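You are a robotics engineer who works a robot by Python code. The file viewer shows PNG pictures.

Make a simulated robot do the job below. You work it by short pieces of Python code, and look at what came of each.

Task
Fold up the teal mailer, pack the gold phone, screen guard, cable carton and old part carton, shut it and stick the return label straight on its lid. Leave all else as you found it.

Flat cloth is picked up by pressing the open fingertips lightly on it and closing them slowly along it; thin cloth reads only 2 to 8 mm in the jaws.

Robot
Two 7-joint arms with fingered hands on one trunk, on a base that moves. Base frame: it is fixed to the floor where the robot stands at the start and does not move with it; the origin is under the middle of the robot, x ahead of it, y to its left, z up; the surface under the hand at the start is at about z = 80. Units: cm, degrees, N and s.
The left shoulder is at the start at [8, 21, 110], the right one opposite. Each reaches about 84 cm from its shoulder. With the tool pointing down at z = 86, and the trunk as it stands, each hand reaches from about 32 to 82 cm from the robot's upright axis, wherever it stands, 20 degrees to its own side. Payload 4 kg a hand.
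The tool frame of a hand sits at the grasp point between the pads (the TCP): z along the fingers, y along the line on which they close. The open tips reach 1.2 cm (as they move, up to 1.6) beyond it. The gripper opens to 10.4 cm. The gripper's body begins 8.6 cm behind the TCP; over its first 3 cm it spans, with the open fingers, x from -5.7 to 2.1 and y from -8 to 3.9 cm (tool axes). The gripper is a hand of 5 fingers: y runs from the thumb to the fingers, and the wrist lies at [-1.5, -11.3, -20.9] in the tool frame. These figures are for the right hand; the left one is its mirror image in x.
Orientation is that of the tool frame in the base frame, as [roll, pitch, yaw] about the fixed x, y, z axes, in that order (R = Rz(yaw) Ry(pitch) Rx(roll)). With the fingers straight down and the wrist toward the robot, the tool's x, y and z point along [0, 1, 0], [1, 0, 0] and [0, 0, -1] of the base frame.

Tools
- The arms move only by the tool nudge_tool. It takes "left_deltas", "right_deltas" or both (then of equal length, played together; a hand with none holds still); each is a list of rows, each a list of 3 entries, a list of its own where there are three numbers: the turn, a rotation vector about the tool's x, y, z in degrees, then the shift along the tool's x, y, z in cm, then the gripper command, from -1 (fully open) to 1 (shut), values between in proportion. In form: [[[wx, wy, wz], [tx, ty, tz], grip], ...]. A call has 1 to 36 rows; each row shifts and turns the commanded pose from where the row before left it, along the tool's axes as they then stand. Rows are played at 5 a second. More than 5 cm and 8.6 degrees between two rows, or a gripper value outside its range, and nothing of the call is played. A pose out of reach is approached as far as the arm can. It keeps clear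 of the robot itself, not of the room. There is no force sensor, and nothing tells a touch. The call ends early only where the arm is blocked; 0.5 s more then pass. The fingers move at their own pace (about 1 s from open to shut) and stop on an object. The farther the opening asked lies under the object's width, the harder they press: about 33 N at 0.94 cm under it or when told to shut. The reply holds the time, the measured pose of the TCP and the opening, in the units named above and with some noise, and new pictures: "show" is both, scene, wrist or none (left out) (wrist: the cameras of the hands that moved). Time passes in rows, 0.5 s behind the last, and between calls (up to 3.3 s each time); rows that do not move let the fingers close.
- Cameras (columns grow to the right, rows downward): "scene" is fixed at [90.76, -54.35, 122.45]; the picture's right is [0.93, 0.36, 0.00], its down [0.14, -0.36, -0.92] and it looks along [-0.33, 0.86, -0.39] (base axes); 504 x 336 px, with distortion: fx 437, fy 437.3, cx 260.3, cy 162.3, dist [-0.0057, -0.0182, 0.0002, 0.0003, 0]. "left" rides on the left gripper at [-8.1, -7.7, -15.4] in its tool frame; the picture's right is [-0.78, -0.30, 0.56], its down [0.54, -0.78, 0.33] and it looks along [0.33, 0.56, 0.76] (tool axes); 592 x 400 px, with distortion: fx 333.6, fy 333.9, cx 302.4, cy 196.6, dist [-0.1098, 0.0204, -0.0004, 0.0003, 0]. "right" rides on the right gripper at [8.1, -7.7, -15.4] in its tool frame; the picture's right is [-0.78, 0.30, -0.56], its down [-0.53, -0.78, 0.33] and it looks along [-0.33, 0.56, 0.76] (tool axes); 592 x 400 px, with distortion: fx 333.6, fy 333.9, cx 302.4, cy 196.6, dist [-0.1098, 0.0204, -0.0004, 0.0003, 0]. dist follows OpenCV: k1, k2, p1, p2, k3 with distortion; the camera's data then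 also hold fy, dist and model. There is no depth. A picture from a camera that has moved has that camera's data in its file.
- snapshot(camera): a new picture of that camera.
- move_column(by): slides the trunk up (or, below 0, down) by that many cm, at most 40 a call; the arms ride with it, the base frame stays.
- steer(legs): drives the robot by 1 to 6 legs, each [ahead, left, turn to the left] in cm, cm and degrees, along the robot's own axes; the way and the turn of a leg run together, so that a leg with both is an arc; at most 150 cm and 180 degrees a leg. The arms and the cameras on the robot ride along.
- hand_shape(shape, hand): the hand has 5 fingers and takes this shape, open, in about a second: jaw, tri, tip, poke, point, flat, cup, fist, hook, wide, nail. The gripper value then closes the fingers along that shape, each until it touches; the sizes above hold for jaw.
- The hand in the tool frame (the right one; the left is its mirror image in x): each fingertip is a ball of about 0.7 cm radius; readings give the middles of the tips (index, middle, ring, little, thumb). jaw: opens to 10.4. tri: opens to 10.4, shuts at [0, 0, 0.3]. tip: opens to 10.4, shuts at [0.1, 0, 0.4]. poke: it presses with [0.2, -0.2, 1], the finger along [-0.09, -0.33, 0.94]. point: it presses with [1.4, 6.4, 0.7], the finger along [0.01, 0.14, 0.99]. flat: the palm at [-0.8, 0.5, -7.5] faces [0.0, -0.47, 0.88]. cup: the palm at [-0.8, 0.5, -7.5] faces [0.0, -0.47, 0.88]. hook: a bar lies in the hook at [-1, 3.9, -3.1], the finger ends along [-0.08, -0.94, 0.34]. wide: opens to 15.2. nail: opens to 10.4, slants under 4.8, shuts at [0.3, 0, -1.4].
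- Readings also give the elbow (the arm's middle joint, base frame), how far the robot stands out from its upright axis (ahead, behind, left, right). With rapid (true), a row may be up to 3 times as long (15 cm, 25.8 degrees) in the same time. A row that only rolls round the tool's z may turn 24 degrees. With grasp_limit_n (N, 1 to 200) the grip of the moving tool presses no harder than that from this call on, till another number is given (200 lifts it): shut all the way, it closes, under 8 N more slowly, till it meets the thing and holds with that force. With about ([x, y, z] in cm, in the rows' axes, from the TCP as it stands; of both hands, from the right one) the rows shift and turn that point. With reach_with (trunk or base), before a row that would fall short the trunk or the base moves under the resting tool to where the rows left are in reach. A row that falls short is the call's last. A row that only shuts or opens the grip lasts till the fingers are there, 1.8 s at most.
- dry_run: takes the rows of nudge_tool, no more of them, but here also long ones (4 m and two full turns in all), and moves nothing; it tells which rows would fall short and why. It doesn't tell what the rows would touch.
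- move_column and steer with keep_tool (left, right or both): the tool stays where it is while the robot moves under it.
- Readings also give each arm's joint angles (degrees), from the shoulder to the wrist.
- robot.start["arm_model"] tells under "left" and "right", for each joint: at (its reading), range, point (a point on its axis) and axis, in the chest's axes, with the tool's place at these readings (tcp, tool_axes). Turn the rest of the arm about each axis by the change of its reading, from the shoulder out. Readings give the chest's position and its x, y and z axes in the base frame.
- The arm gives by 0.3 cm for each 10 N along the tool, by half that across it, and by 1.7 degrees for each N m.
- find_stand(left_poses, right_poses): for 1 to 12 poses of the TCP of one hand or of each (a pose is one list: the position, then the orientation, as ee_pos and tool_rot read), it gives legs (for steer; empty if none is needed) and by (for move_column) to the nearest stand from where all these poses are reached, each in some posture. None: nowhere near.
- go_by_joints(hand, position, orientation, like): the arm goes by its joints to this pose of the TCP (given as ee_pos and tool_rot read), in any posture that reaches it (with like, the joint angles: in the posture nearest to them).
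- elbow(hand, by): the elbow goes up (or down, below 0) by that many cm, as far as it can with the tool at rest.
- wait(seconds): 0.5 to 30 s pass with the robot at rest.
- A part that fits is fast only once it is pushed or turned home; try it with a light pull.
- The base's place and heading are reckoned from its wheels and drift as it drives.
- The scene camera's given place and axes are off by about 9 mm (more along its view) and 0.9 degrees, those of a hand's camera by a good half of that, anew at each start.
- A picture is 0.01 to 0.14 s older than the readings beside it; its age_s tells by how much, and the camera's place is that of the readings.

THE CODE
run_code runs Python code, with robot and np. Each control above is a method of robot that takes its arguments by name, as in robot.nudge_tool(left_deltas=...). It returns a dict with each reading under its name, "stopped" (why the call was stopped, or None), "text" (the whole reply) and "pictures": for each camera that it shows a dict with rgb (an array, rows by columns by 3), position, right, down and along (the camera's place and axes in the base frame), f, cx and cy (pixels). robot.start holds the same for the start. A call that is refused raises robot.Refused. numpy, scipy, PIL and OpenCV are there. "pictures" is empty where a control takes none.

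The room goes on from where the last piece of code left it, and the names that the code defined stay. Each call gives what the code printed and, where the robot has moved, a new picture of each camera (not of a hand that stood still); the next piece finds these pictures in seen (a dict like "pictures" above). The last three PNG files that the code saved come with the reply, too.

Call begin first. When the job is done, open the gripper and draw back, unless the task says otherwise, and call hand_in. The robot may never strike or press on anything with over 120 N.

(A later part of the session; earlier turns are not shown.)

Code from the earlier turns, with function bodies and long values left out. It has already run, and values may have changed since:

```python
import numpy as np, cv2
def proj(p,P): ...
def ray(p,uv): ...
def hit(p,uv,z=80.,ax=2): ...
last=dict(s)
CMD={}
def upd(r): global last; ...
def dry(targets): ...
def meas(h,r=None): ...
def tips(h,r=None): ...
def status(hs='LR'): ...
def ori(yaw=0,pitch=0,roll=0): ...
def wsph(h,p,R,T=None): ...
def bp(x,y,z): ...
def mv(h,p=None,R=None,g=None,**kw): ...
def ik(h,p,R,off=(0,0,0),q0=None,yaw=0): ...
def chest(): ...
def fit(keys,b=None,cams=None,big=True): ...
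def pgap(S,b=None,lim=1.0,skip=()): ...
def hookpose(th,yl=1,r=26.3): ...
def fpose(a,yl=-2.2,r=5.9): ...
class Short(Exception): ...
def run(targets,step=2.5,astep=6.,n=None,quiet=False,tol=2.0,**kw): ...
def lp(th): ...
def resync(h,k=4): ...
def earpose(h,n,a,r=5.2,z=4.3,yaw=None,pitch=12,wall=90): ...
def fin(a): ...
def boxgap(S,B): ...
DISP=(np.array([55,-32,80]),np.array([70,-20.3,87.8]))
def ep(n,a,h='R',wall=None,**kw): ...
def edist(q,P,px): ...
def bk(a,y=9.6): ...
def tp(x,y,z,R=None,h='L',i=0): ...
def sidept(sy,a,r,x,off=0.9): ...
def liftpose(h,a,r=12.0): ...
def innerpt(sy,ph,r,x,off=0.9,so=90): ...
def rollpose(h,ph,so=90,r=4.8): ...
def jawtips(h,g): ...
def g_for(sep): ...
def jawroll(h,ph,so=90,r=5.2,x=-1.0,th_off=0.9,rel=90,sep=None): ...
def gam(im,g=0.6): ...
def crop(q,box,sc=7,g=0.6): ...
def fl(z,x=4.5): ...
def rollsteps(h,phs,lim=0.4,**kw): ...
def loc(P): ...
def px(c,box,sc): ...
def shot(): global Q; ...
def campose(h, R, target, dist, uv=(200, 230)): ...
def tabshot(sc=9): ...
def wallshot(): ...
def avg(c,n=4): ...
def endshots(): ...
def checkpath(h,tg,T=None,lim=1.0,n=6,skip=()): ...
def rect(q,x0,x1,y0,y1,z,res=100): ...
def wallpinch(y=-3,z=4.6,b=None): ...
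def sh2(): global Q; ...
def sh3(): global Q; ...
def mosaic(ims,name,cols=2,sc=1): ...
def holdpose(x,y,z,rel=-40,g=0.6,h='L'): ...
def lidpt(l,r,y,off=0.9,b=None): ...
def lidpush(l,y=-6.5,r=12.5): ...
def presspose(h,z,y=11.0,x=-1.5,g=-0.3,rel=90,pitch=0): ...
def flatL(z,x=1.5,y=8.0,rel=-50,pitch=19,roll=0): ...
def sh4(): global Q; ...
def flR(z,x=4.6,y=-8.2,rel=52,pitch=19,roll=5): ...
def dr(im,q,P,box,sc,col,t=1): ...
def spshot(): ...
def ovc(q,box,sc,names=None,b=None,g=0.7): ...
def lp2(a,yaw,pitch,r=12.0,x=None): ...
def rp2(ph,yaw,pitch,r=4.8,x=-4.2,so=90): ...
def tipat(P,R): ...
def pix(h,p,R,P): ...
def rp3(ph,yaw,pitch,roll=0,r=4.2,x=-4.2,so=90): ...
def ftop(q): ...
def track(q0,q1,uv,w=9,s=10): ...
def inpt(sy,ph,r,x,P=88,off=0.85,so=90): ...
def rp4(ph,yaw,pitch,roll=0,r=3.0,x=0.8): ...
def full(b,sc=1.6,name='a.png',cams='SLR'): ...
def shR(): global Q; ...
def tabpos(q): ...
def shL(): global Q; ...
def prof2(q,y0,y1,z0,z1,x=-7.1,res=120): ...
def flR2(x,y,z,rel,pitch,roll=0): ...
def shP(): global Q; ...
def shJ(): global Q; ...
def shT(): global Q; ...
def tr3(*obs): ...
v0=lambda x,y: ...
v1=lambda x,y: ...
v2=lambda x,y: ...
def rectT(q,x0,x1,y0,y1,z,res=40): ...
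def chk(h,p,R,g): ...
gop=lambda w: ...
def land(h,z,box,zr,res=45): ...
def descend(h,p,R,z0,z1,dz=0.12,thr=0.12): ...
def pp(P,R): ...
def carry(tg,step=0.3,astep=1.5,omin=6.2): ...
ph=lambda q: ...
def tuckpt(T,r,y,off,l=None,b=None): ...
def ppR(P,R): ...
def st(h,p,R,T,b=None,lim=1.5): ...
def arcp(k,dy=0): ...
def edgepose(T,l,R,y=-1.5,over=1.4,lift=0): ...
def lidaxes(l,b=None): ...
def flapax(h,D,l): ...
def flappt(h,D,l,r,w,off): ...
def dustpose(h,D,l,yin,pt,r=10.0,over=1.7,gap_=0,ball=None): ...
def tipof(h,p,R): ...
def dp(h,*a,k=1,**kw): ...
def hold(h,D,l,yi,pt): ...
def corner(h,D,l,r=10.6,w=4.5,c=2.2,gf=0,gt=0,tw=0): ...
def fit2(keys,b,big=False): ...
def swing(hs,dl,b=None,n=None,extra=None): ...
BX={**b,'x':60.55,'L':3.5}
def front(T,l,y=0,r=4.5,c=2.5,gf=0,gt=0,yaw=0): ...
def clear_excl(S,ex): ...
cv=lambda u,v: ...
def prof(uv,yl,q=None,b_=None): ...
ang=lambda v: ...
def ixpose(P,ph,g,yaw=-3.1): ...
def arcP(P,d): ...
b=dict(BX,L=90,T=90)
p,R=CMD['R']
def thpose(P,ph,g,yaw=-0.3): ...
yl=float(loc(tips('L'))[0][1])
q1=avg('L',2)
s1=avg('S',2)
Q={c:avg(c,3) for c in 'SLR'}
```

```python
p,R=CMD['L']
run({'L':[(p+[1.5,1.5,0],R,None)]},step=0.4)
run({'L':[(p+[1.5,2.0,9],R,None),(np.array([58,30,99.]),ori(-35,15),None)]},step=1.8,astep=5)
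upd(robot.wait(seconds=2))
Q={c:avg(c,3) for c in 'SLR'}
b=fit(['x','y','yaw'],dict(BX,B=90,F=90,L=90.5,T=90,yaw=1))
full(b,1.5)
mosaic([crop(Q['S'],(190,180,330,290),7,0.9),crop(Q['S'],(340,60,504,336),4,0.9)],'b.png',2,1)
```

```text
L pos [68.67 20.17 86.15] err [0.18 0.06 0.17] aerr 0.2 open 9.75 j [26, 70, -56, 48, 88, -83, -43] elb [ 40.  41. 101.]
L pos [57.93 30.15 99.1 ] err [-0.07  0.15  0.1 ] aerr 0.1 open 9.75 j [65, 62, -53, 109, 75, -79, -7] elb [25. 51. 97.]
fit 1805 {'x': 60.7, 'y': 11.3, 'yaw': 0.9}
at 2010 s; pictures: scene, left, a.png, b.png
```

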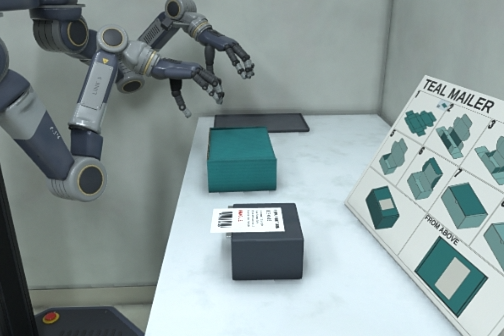

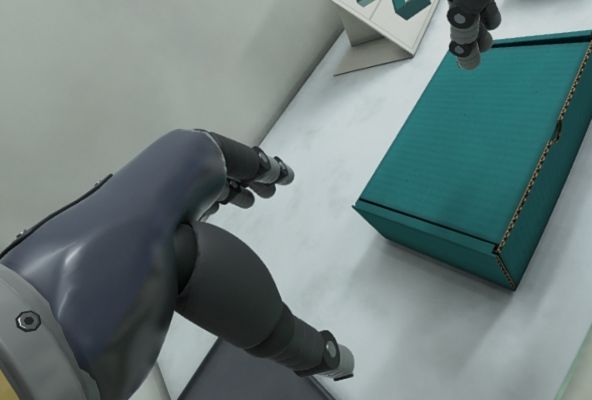

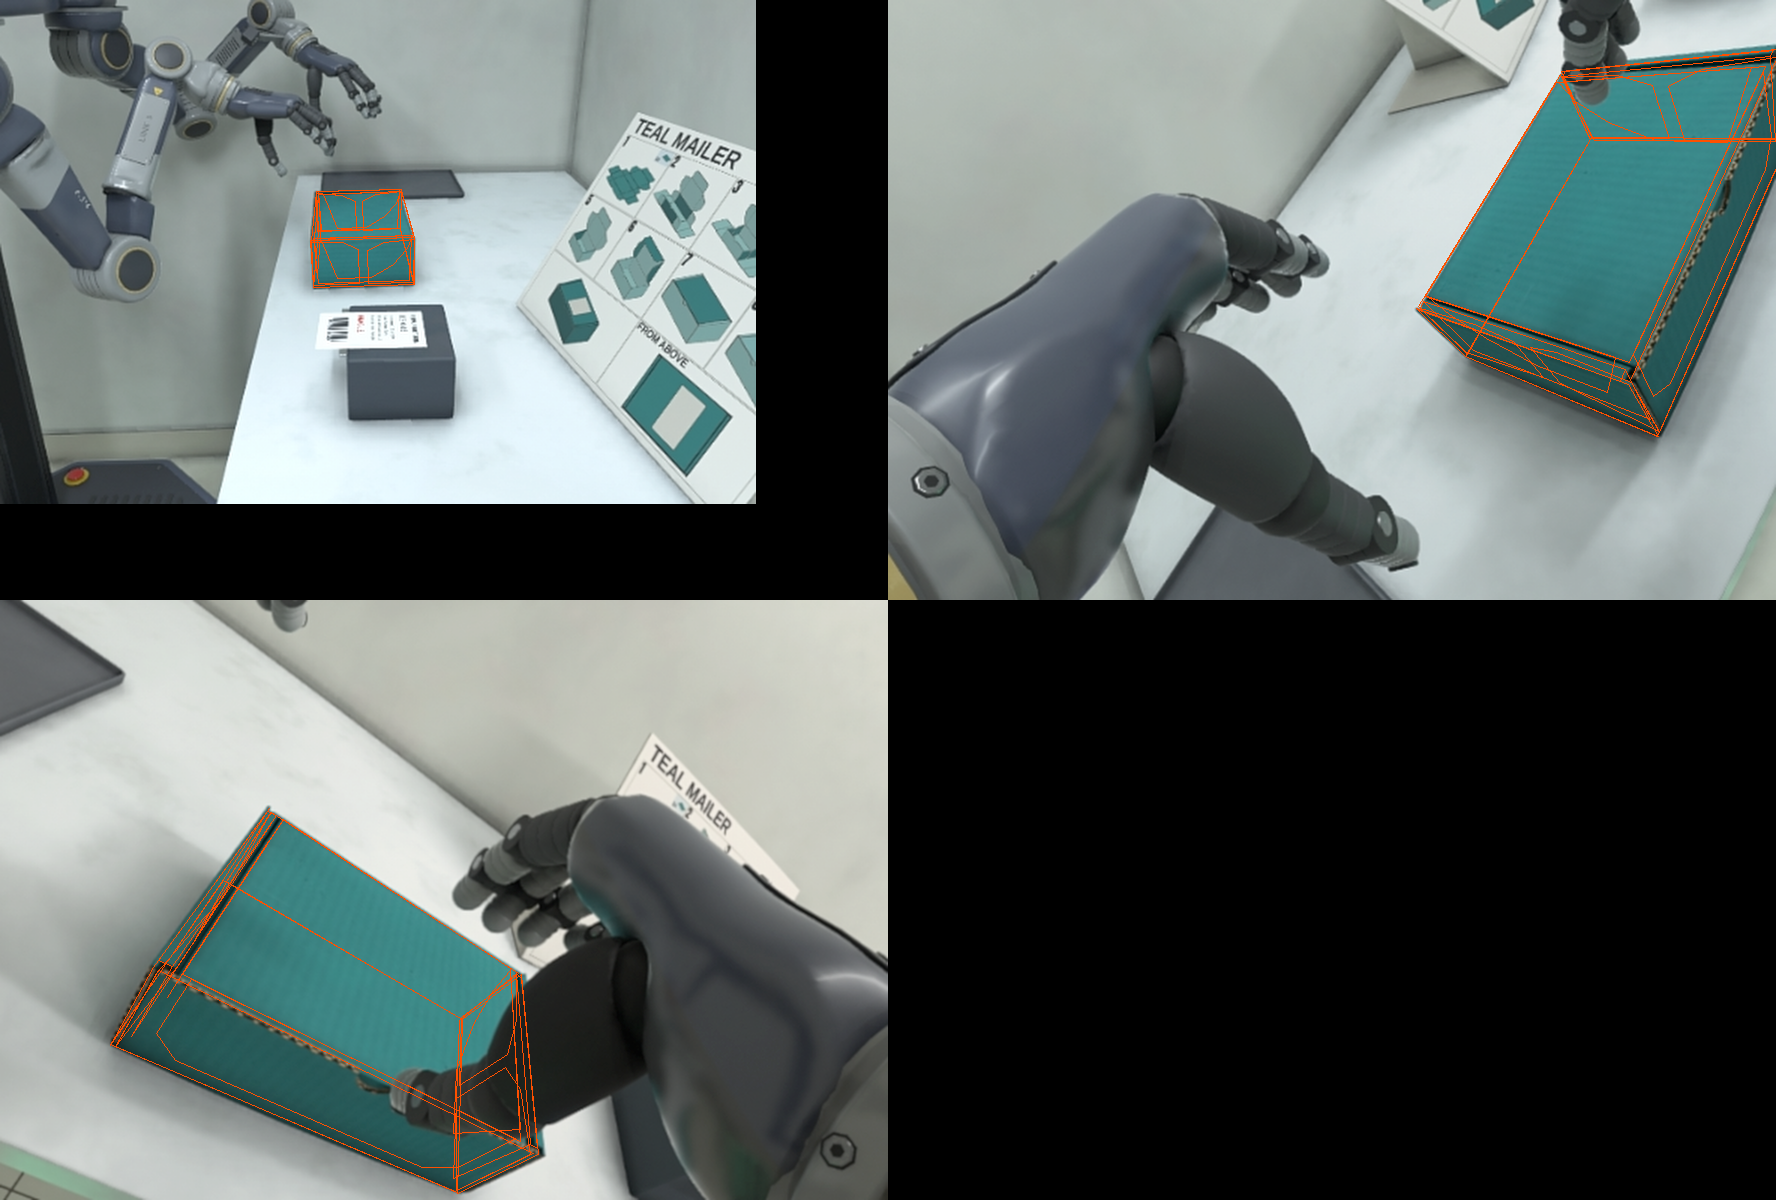

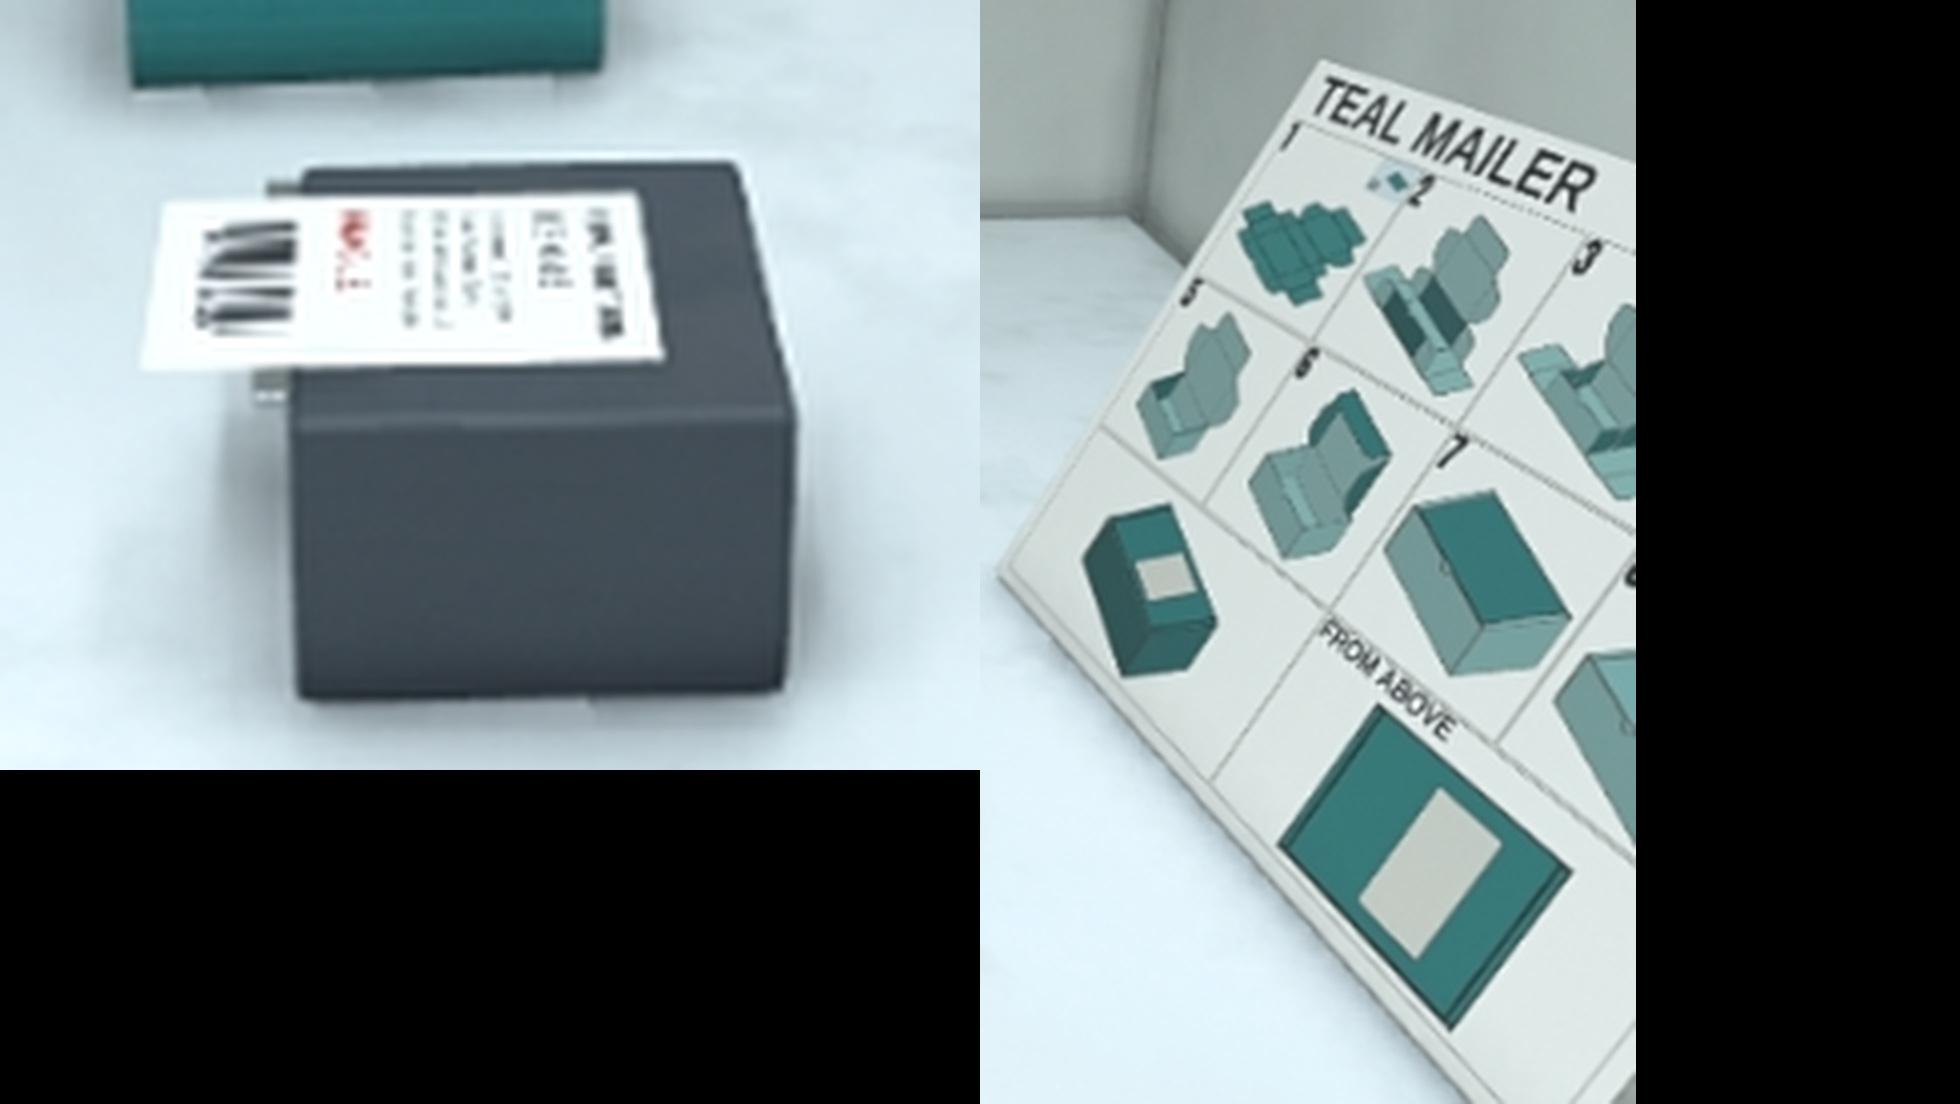

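```python
BX.update(b)
src=np.float32([(1378,703),(1574,871),(1451,1029),(1277,845)]); dst=np.float32([(-11.65,7.6),(11.65,7.6),(11.65,-7.6),(-11.65,-7.6)])
Hh=cv2.getPerspectiveTransform(src,dst)
lab=cv2.perspectiveTransform(np.float32([[(1440,787),(1502,843),(1417,960),(1359,899)]]),Hh)[0]; print(lab.round(1),lab.mean(0))
c7=lambda u,v:((u+0.5)/7-0.5+190,(v+0.5)/7-0.5+180)
for z in(87.3,87.6): print(z,hit(Q['S'],[c7(165,203),c7(637,191),c7(664,358),c7(139,368)],z).round(2).tolist())
print(DISP)
for ph in(60,70,80,90):
    R=ori(0,ph); p=np.array([56.3,-26,87.6]); S=wsph('R',p,R,jawtips('R',0.5))
    m=S[:,0]+S[:,3]>46.8
    print(ph,'min z over table %.1f'%(S[m,2]-S[m,3]).min(),boxgap(S,DISP),ik('R',p,R),ik('R',p,R,off=(-10,-12,0)),ik('R',p,R,off=(-10,-12,-10)))
print(chest()[0])
```

```text
[[-1.8  5.7]
 [ 5.6  5.6]
 [ 5.9 -5.7]
 [-1.7 -5.7]] [ 2.   -0.01]
87.3 [[55.63, -21.72, 87.3], [67.16, -21.83, 87.3], [66.98, -29.61, 87.3], [55.37, -29.31, 87.3]]
87.6 [[55.66, -22.28, 87.6], [67.1, -22.38, 87.6], [66.92, -30.1, 87.6], [55.41, -29.81, 87.6]]
(array([ 55, -32,  80]), array([ 70. , -20.3,  87.8]))
60 min z over table 84.1 (-0.7, 'th5') (0.0, [-42, -30, 54, 109, -29, 11, 53], [3.0, -24.0, 86.0], [33.0, -27.0, 88.0]) (0.02, [-65, -4, 64, 100, -27, -2, 30], [3.0, -28.0, 82.0], [32.0, -27.0, 88.0]) (0.01, [-3, 7, 6, 113, 8, -23, -8], [8.0, -26.0, 72.0], [33.0, -27.0, 88.0])
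70 min z over table 83.2 (-0.7, 'th5') (0.0, [-23, -21, 44, 101, -30, 29, 46], [4.0, -17.0, 84.0], [33.0, -27.0, 84.0]) (0.01, [-10, -2, 12, 93, -7, 16, 8], [3.0, -26.0, 82.0], [33.0, -28.0, 84.0]) (0.04, [28, 3, -27, 108, 16, -4, -14], [5.0, -27.0, 72.0], [33.0, -27.0, 84.0])
80 min z over table 82.4 (-0.8, 'th4') (0.0, [-12, -15, 36, 93, -24, 44, 38], [7.0, -15.0, 83.0], [34.0, -27.0, 80.0]) (0.0, [-14, -1, 16, 84, -4, 34, 5], [4.0, -26.0, 82.0], [34.0, -28.0, 80.0]) (0.01, [-17, 2, 20, 101, -12, 15, 13], [5.0, -26.0, 72.0], [34.0, -28.0, 80.0])
90 min z over table 81.7 (-0.9, 'th4') (0.0, [-7, -10, 33, 82, -20, 59, 32], [9.0, -14.0, 82.0], [35.0, -27.0, 76.0]) (0.0, [-16, 4, 19, 73, -5, 51, 5], [6.0, -26.0, 82.0], [35.0, -28.0, 76.0]) (0.0, [-17, 3, 20, 92, -7, 32, 7], [6.0, -26.0, 72.0], [35.0, -28.0, 76.0])
[  9.51   7.97 111.75]
at 2010 s; pictures: none, as the robot has not moved
```

```python
r=upd(robot.steer(legs=[[-9.5,-9,0]],keep_tool='both')); print(r['stopped']); print(r['text'][:300])
resync('L',2); resync('R',2); status()
print(chest()[0])
tg=[(np.array([50,4,100.]),ori(0,35),0.0),(np.array([50,-22,99.]),ori(0,45),0.0),(np.array([51,-30,95.]),ori(0,50),0.0)]
checkpath('R',tg,jawtips('R',0),lim=3); print(dry({'R':tg}))
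```

```text
None
clock: 2015.3
left_ee_pos: [40.42, 51.2, 99.0]
left_tool_rot: [165.0, 0.0, 79.4]
left_opening: 9.75
left_shape: jaw
left_fingertips: [[-0.64, 5.8, 0.31], [1.1, 5.94, 0.38], [2.77, 6.06, 0.08], [4.34, 5.69, -1.82], [0.0, -6.01, 0.14]]
left_joint angles: [59.9, 68.4, -47.8, 79.5, 82.0, -76.7, -29.1]
l
L pos [57.89 29.74 99.02] err [-0.01  0.02 -0.  ] aerr 0.0 open 9.75 j [60, 68, -48, 80, 82, -77, -29] elb [ 18.  42. 100.]
R pos [52.16 12.72 96.26] err [0. 0. 0.] aerr 0.0 open 6.81 j [-46, 50, -13, 80, -39, -88, 44] elb [20. -9. 91.]
[  0.83  -2.   111.93]
{} minz 94.4 disp 24.5 tray 31.2 other 7.0 (0.0, [-40, 38, -15, 103, -44, -86, 35], [20.0, -14.0, 87.0], [29.0, 2.0, 111.0])
{} minz 95.7 disp 10.5 tray 41.5 other 18.6 (0.0, [-13, 8, 11, 132, -2, -58, -1], [9.0, -23.0, 82.0], [27.0, -23.0, 106.0])
{} minz 91.5 disp 6.7 tray 59.5 other 41.2 (0.01, [-7, 0, 27, 124, 31, -41, -26], [5.0, -23.0, 82.0], [28.0, -31.0, 100.0])
every row is in reach
right fingertips at the last pose, as now bent (base frame): [[61.2, -4.3, 97.7], [61.9, -5.9, 97.6], [62.4, -7.5, 98.0], [62.3, -9.2, 98.9], [56.6, -7.1, 91.5]]
at 2021 s; pictures: scene
```

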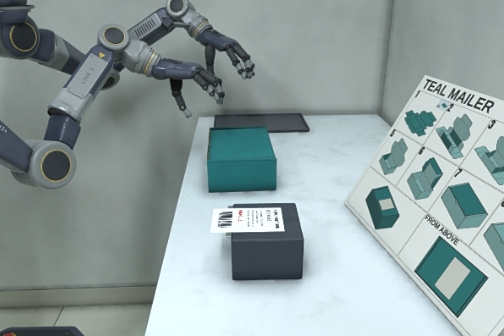

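```python
run({'R':tg[:2]},step=2.5,astep=5)
upd(robot.wait(seconds=0.5)); qa=avg('R',3)
run({'R':tg[2:]},step=2,astep=5)
upd(robot.wait(seconds=0.5)); qb=avg('R',3)
mosaic([qa['rgb'],qb['rgb']],'a.png',2,1.65)
```

```text
R pos [ 49.91 -21.79  98.91] err [-0.09  0.21 -0.09] aerr 0.1 open 5.18 j [-5, 7, 2, 132, -2, -56, 1] elb [  7. -24.  82.]
R pos [ 50.99 -29.85  94.81] err [-0.01  0.15 -0.19] aerr 0.3 open 5.18 j [8, -1, 11, 124, 33, -39, -27] elb [  3. -23.  82.]
at 2034 s; pictures: scene, right, a.png
```

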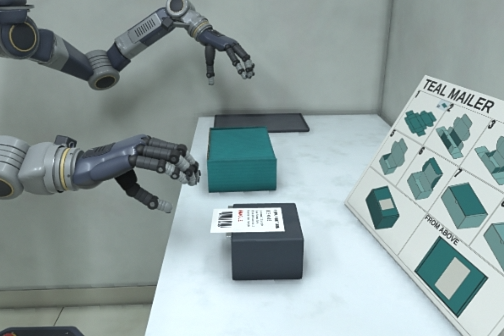

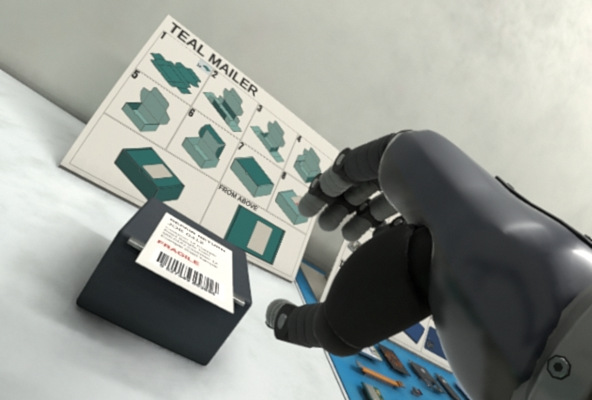

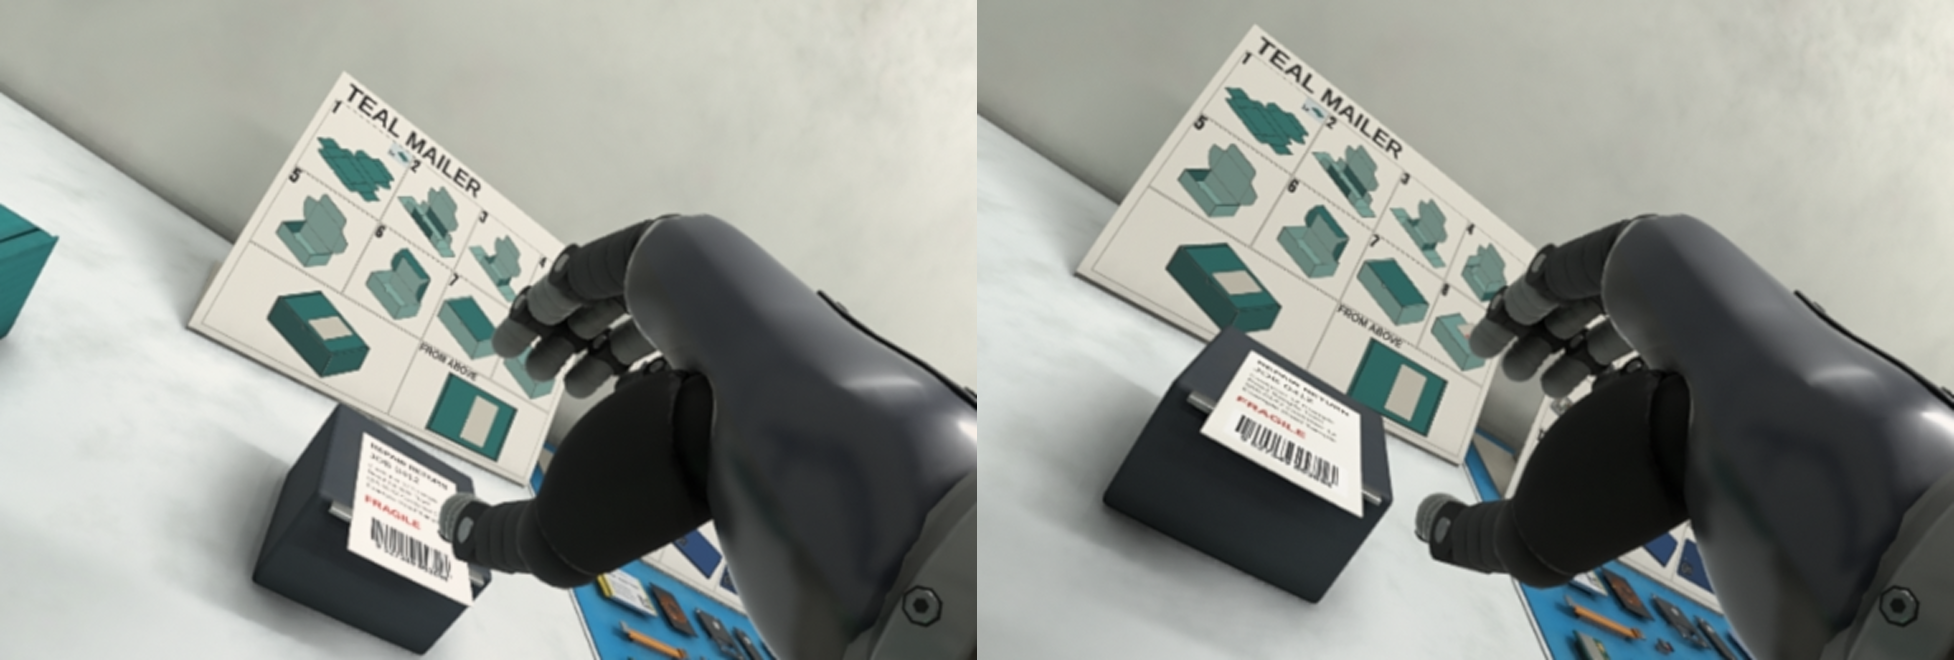

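```python
qs=avg('S',4)
mosaic([crop(qa,(180,240,320,380),6.5,0.9),crop(qb,(115,190,265,330),6.5,0.9),crop(qa,(150,160,330,300),5,0.9),crop(qs,(200,195,310,245),8.5,1.0)],'a.png',2,1)
```

```text
at 2038 s; pictures: a.png
```

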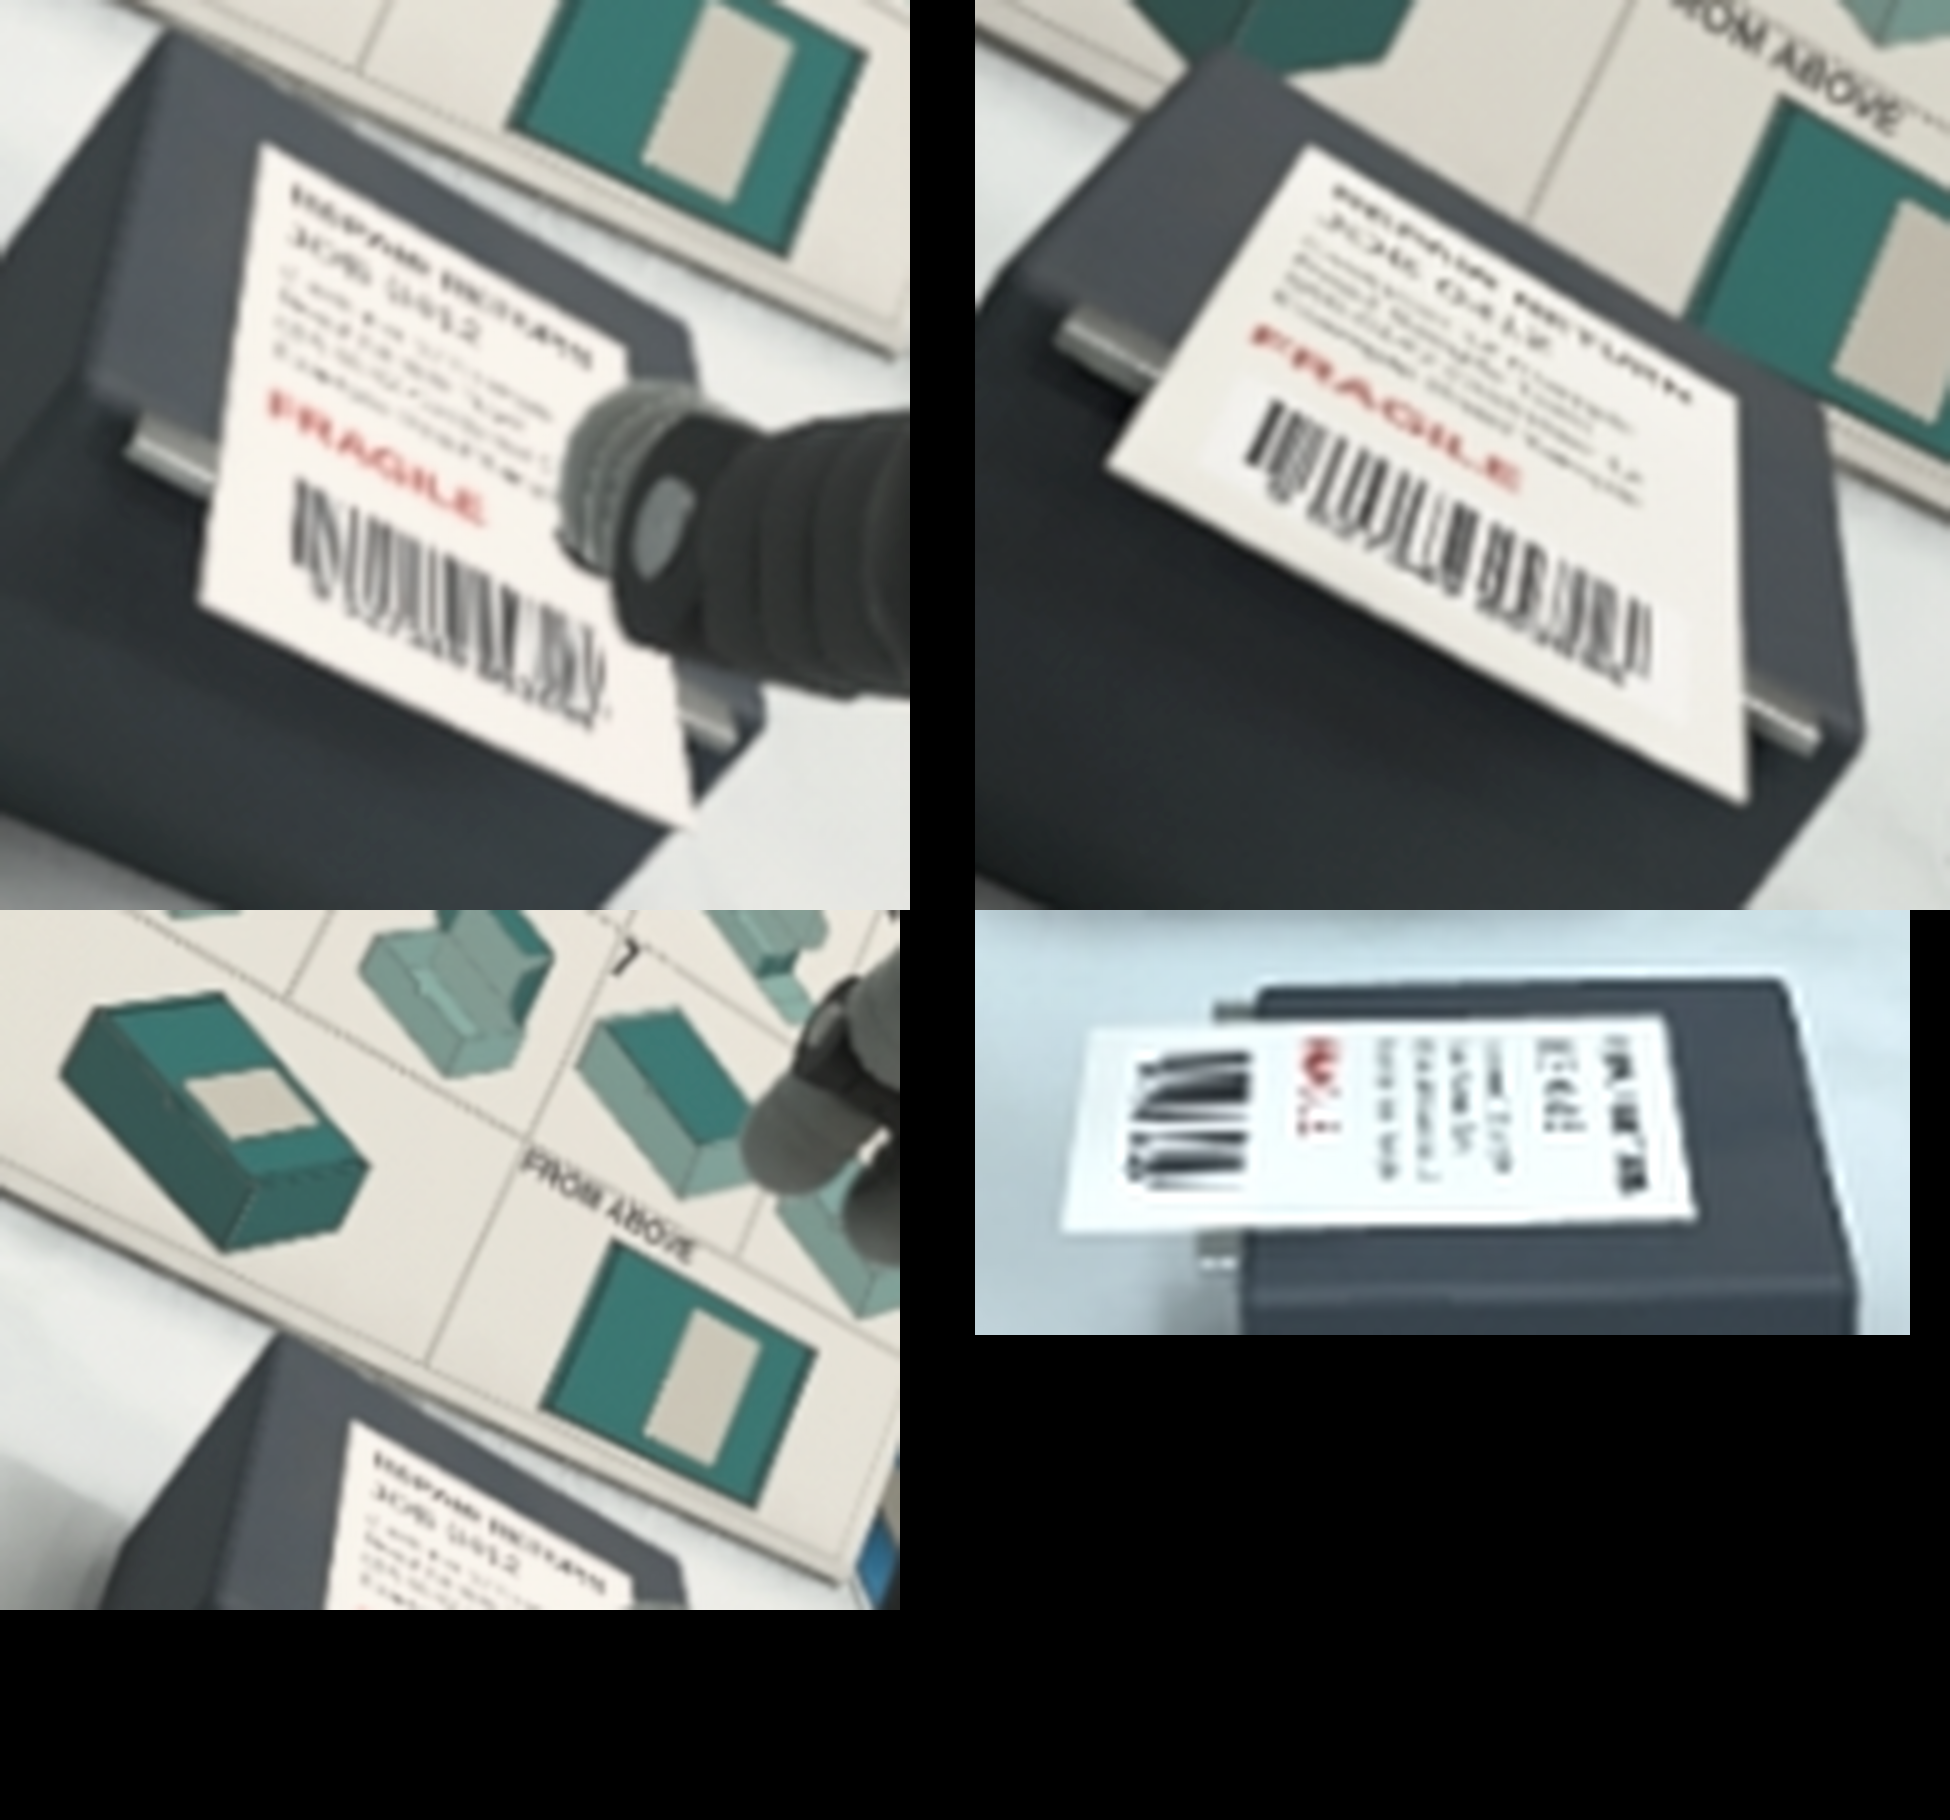

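```python
ca=lambda u,v:((u+0.5)/6.5-0.5+180,(v+0.5)/6.5-0.5+240)
cb=lambda u,v:((u-975+0.5)/6.5-0.5+115,(v+0.5)/6.5-0.5+190)
cs=lambda u,v:((u-975+0.5)/8.5-0.5+200,(v-910+0.5)/8.5-0.5+195)
obs={'nearL':(ca(198,602),cb(1105,465),cs(1088,1030)),'nearR':(ca(697,835),cb(1747,805),cs(1061,1232)),'farL':(ca(263,141),cb(1309,143),cs(1662,1016)),'farR':(ca(625,347),cb(1737,395),cs(1698,1219)),
     'barL':(ca(130,447),cb(1060,335),cs(1215,1005)),'barR':(ca(735,742),cb(1817,742),cs(1197,1266))}
def trin(obs_):
    A=np.zeros((3,3));B_=np.zeros(3)
    for q,uv in obs_:
        d=ray(q,uv)[0]; M=np.eye(3)-np.outer(d,d); A+=M; B_+=M@q['position']
    P=np.linalg.solve(A,B_); return P,[round(float(np.linalg.norm(np.cross(P-q['position'],ray(q,uv)[0]))),2) for q,uv in obs_]
for k,(a_,b_,s_) in obs.items():
    P,e=trin([(qa,a_),(qb,b_)]); P2,e2=trin([(qa,a_),(qb,b_),(qs,s_)]); print(k,P.round(2),e,P2.round(2),e2)
```

```text
nearL [ 55.06 -22.29  87.8 ] [0.06, 0.06] [ 55.54 -22.37  87.55] [0.15, 0.05, 0.1]
nearR [ 54.77 -29.82  87.89] [0.03, 0.03] [ 55.34 -30.09  87.6 ] [0.17, 0.02, 0.15]
farL [ 66.44 -22.64  87.86] [0.06, 0.06] [ 66.99 -22.71  87.67] [0.13, 0.05, 0.08]
farR [ 65.88 -30.1   88.03] [0.05, 0.05] [ 66.84 -30.43  87.68] [0.18, 0.08, 0.1]
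barL [ 57.63 -21.24  87.54] [0.06, 0.06] [ 58.03 -21.26  87.39] [0.16, 0.02, 0.15]
barR [ 57.12 -31.02  87.78] [0.03, 0.03] [ 57.77 -31.3   87.5 ] [0.2, 0.01, 0.21]
at 2038 s; pictures: none, as the robot has not moved
```

```python
RLb=ori(-1.3,86); pLb=np.array([56.1,-26.15,87.72]); gL=0.42
tg=[(np.array([49.5,-26.15,92.]),ori(-1.3,70),gL),(pLb+[-4,0,0],RLb,gL)]
checkpath('R',tg,jawtips('R',gL),lim=3); print(dry({'R':tg+[(pLb,RLb,gL)]}))
for p_,R_,g_ in tg+[(pLb,RLb,gL)]:
    S=wsph('R',p_,R_,jawtips('R',g_)); m=S[:,0]+S[:,3]>46.3; print('min z over table %.1f'%(S[m,2]-S[m,3]).min())
run({'R':tg},step=1.2,astep=4)
upd(robot.wait(seconds=0.5))
Q={c:avg(c,2) for c in 'SR'}
mosaic([crop(Q['S'],(130,170,310,290),5.4,0.9),crop(Q['R'],(100,130,420,400),3,0.8)],'a.png',2,1); print(tips('R').round(2))
```

```text
{} minz 83.9 disp 5.6 tray 59.3 other 47.7 (0.0, [-25, -19, 26, 113, 18, 12, -11], [-4.0, -28.0, 84.0], [26.0, -27.0, 89.0])
{} minz 73.3 disp 2.0 tray 57.9 other 48.3 (0.0, [-8, -8, 13, 87, -4, 45, 6], [1.0, -24.0, 82.0], [30.0, -27.0, 78.0])
every row is in reach
right fingertips at the last pose, as now bent (base frame): [[62.2, 0.4, 90.8], [62.8, -1.2, 90.8], [63.1, -2.9, 90.9], [62.6, -4.6, 91.2], [61.9, -0.4, 84.2]]
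min z over table 88.1
min z over table 81.9
min z over table 81.9
R pos [ 51.97 -25.98  87.42] err [-0.13  0.17 -0.3 ] aerr 0.1 open 2.93 j [-72, -20, 55, 85, 32, 51, -17] elb [  1. -34.  84.]
[[ 52.51 -25.43  89.6 ]
 [ 52.48 -27.04  89.54]
 [ 52.11 -28.77  89.61]
 [ 50.86 -30.17  89.97]
 [ 52.16 -26.07  85.06]]
at 2047 s; pictures: scene, right, a.png
```

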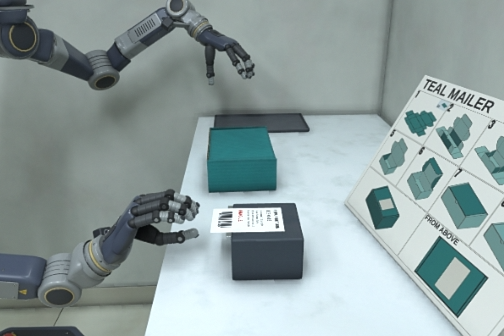

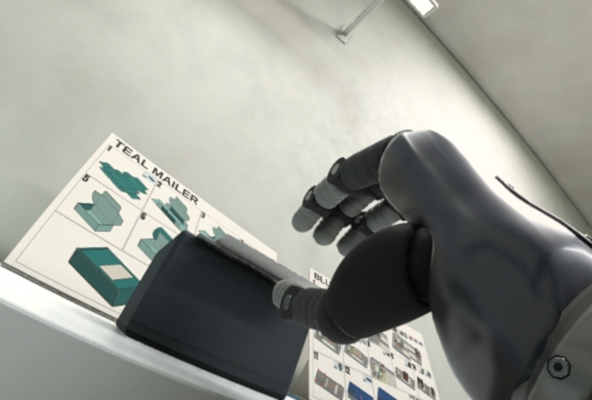

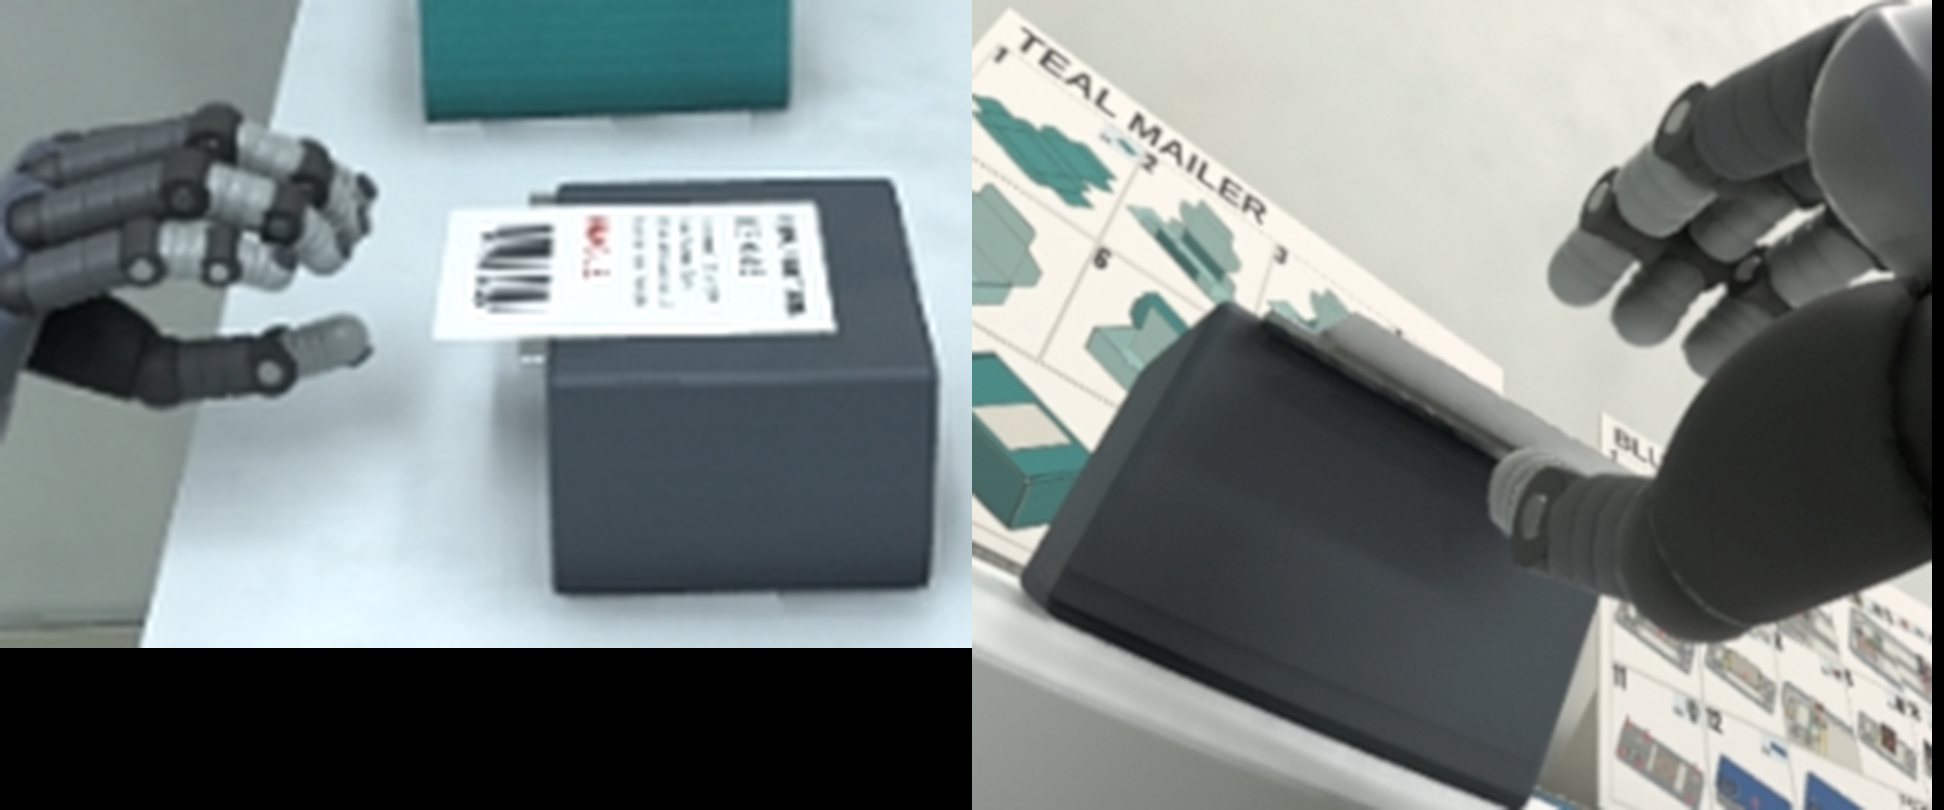

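```python
qc=Q['R']
uvc=((1352-972+0.5)/3-0.5+100,(314+0.5)/3-0.5+130)
print(trin([(qa,obs['nearL'][0]),(qb,obs['nearL'][1]),(qc,uvc)]))
print(trin([(qs,obs['nearL'][2]),(qc,uvc)]))
print(hit(qc,uvc,55.3,0))
im=crop(Q['S'],(160,180,260,260),10,0.9).copy()
for P in tips('R'):
    u,v=np.ravel(proj(Q['S'],P)); cv2.circle(im,(int((u-160+0.5)*10),int((v-180+0.5)*10)),int(0.7*437/68*10),(255,0,0),1)
mosaic([im],'a.png',1,1)
```

```text
(array([ 55.59, -22.36,  87.46]), [0.14, 0.11, 0.09])
(array([ 55.62, -22.26,  87.49]), [0.07, 0.07])
[[ 55.3  -22.21  87.3 ]]
at 2047 s; pictures: a.png
```

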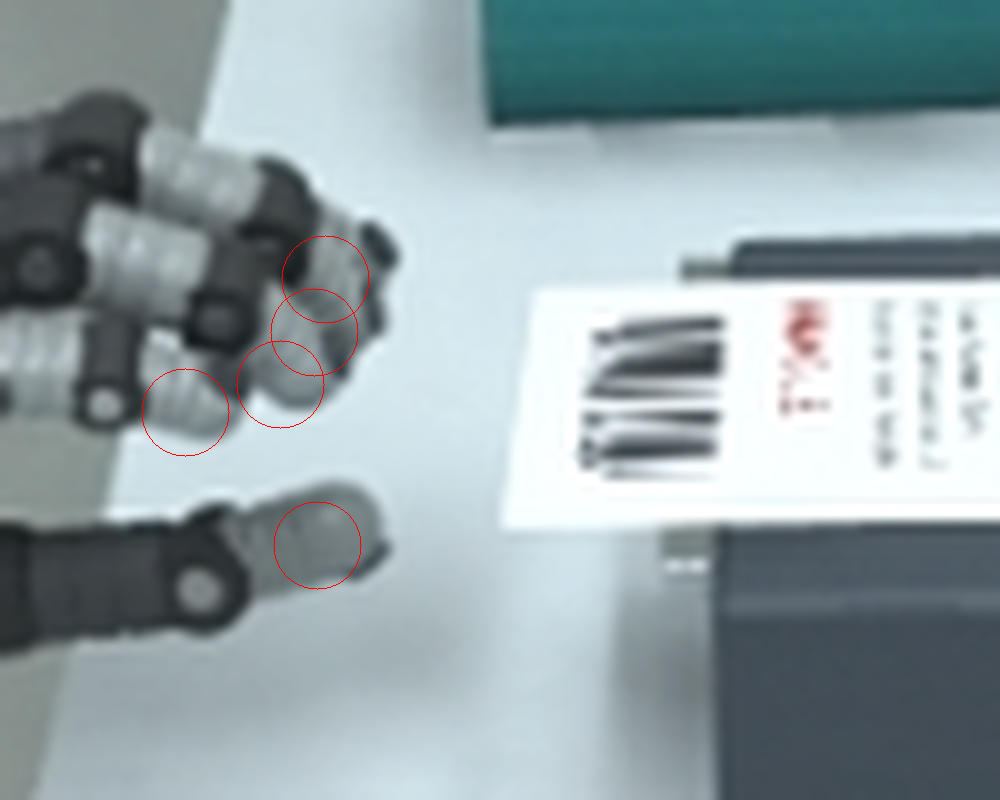

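```python
p,R=CMD['R']
mv('R',p+[4.05,-0.2,0.1],R,step=0.4)
upd(robot.wait(seconds=0.5))
Q={c:avg(c,2) for c in 'SR'}
mosaic([crop(Q['S'],(170,180,270,260),9.5,0.9),crop(Q['R'],(160,130,400,340),4,0.8)],'a.png',2,1); print(tips('R').round(2))
```

```text
R pos [ 56.32 -26.14  87.51] err [ 0.17  0.21 -0.31] aerr 0.5 open 2.93 j [-93, -15, 81, 78, 25, 49, -12] elb [  4. -32.  83.]
[[ 56.79 -25.52  89.69]
 [ 56.76 -27.13  89.63]
 [ 56.4  -28.87  89.7 ]
 [ 55.15 -30.27  90.05]
 [ 56.48 -26.18  85.15]]
at 2055 s; pictures: scene, right, a.png
```

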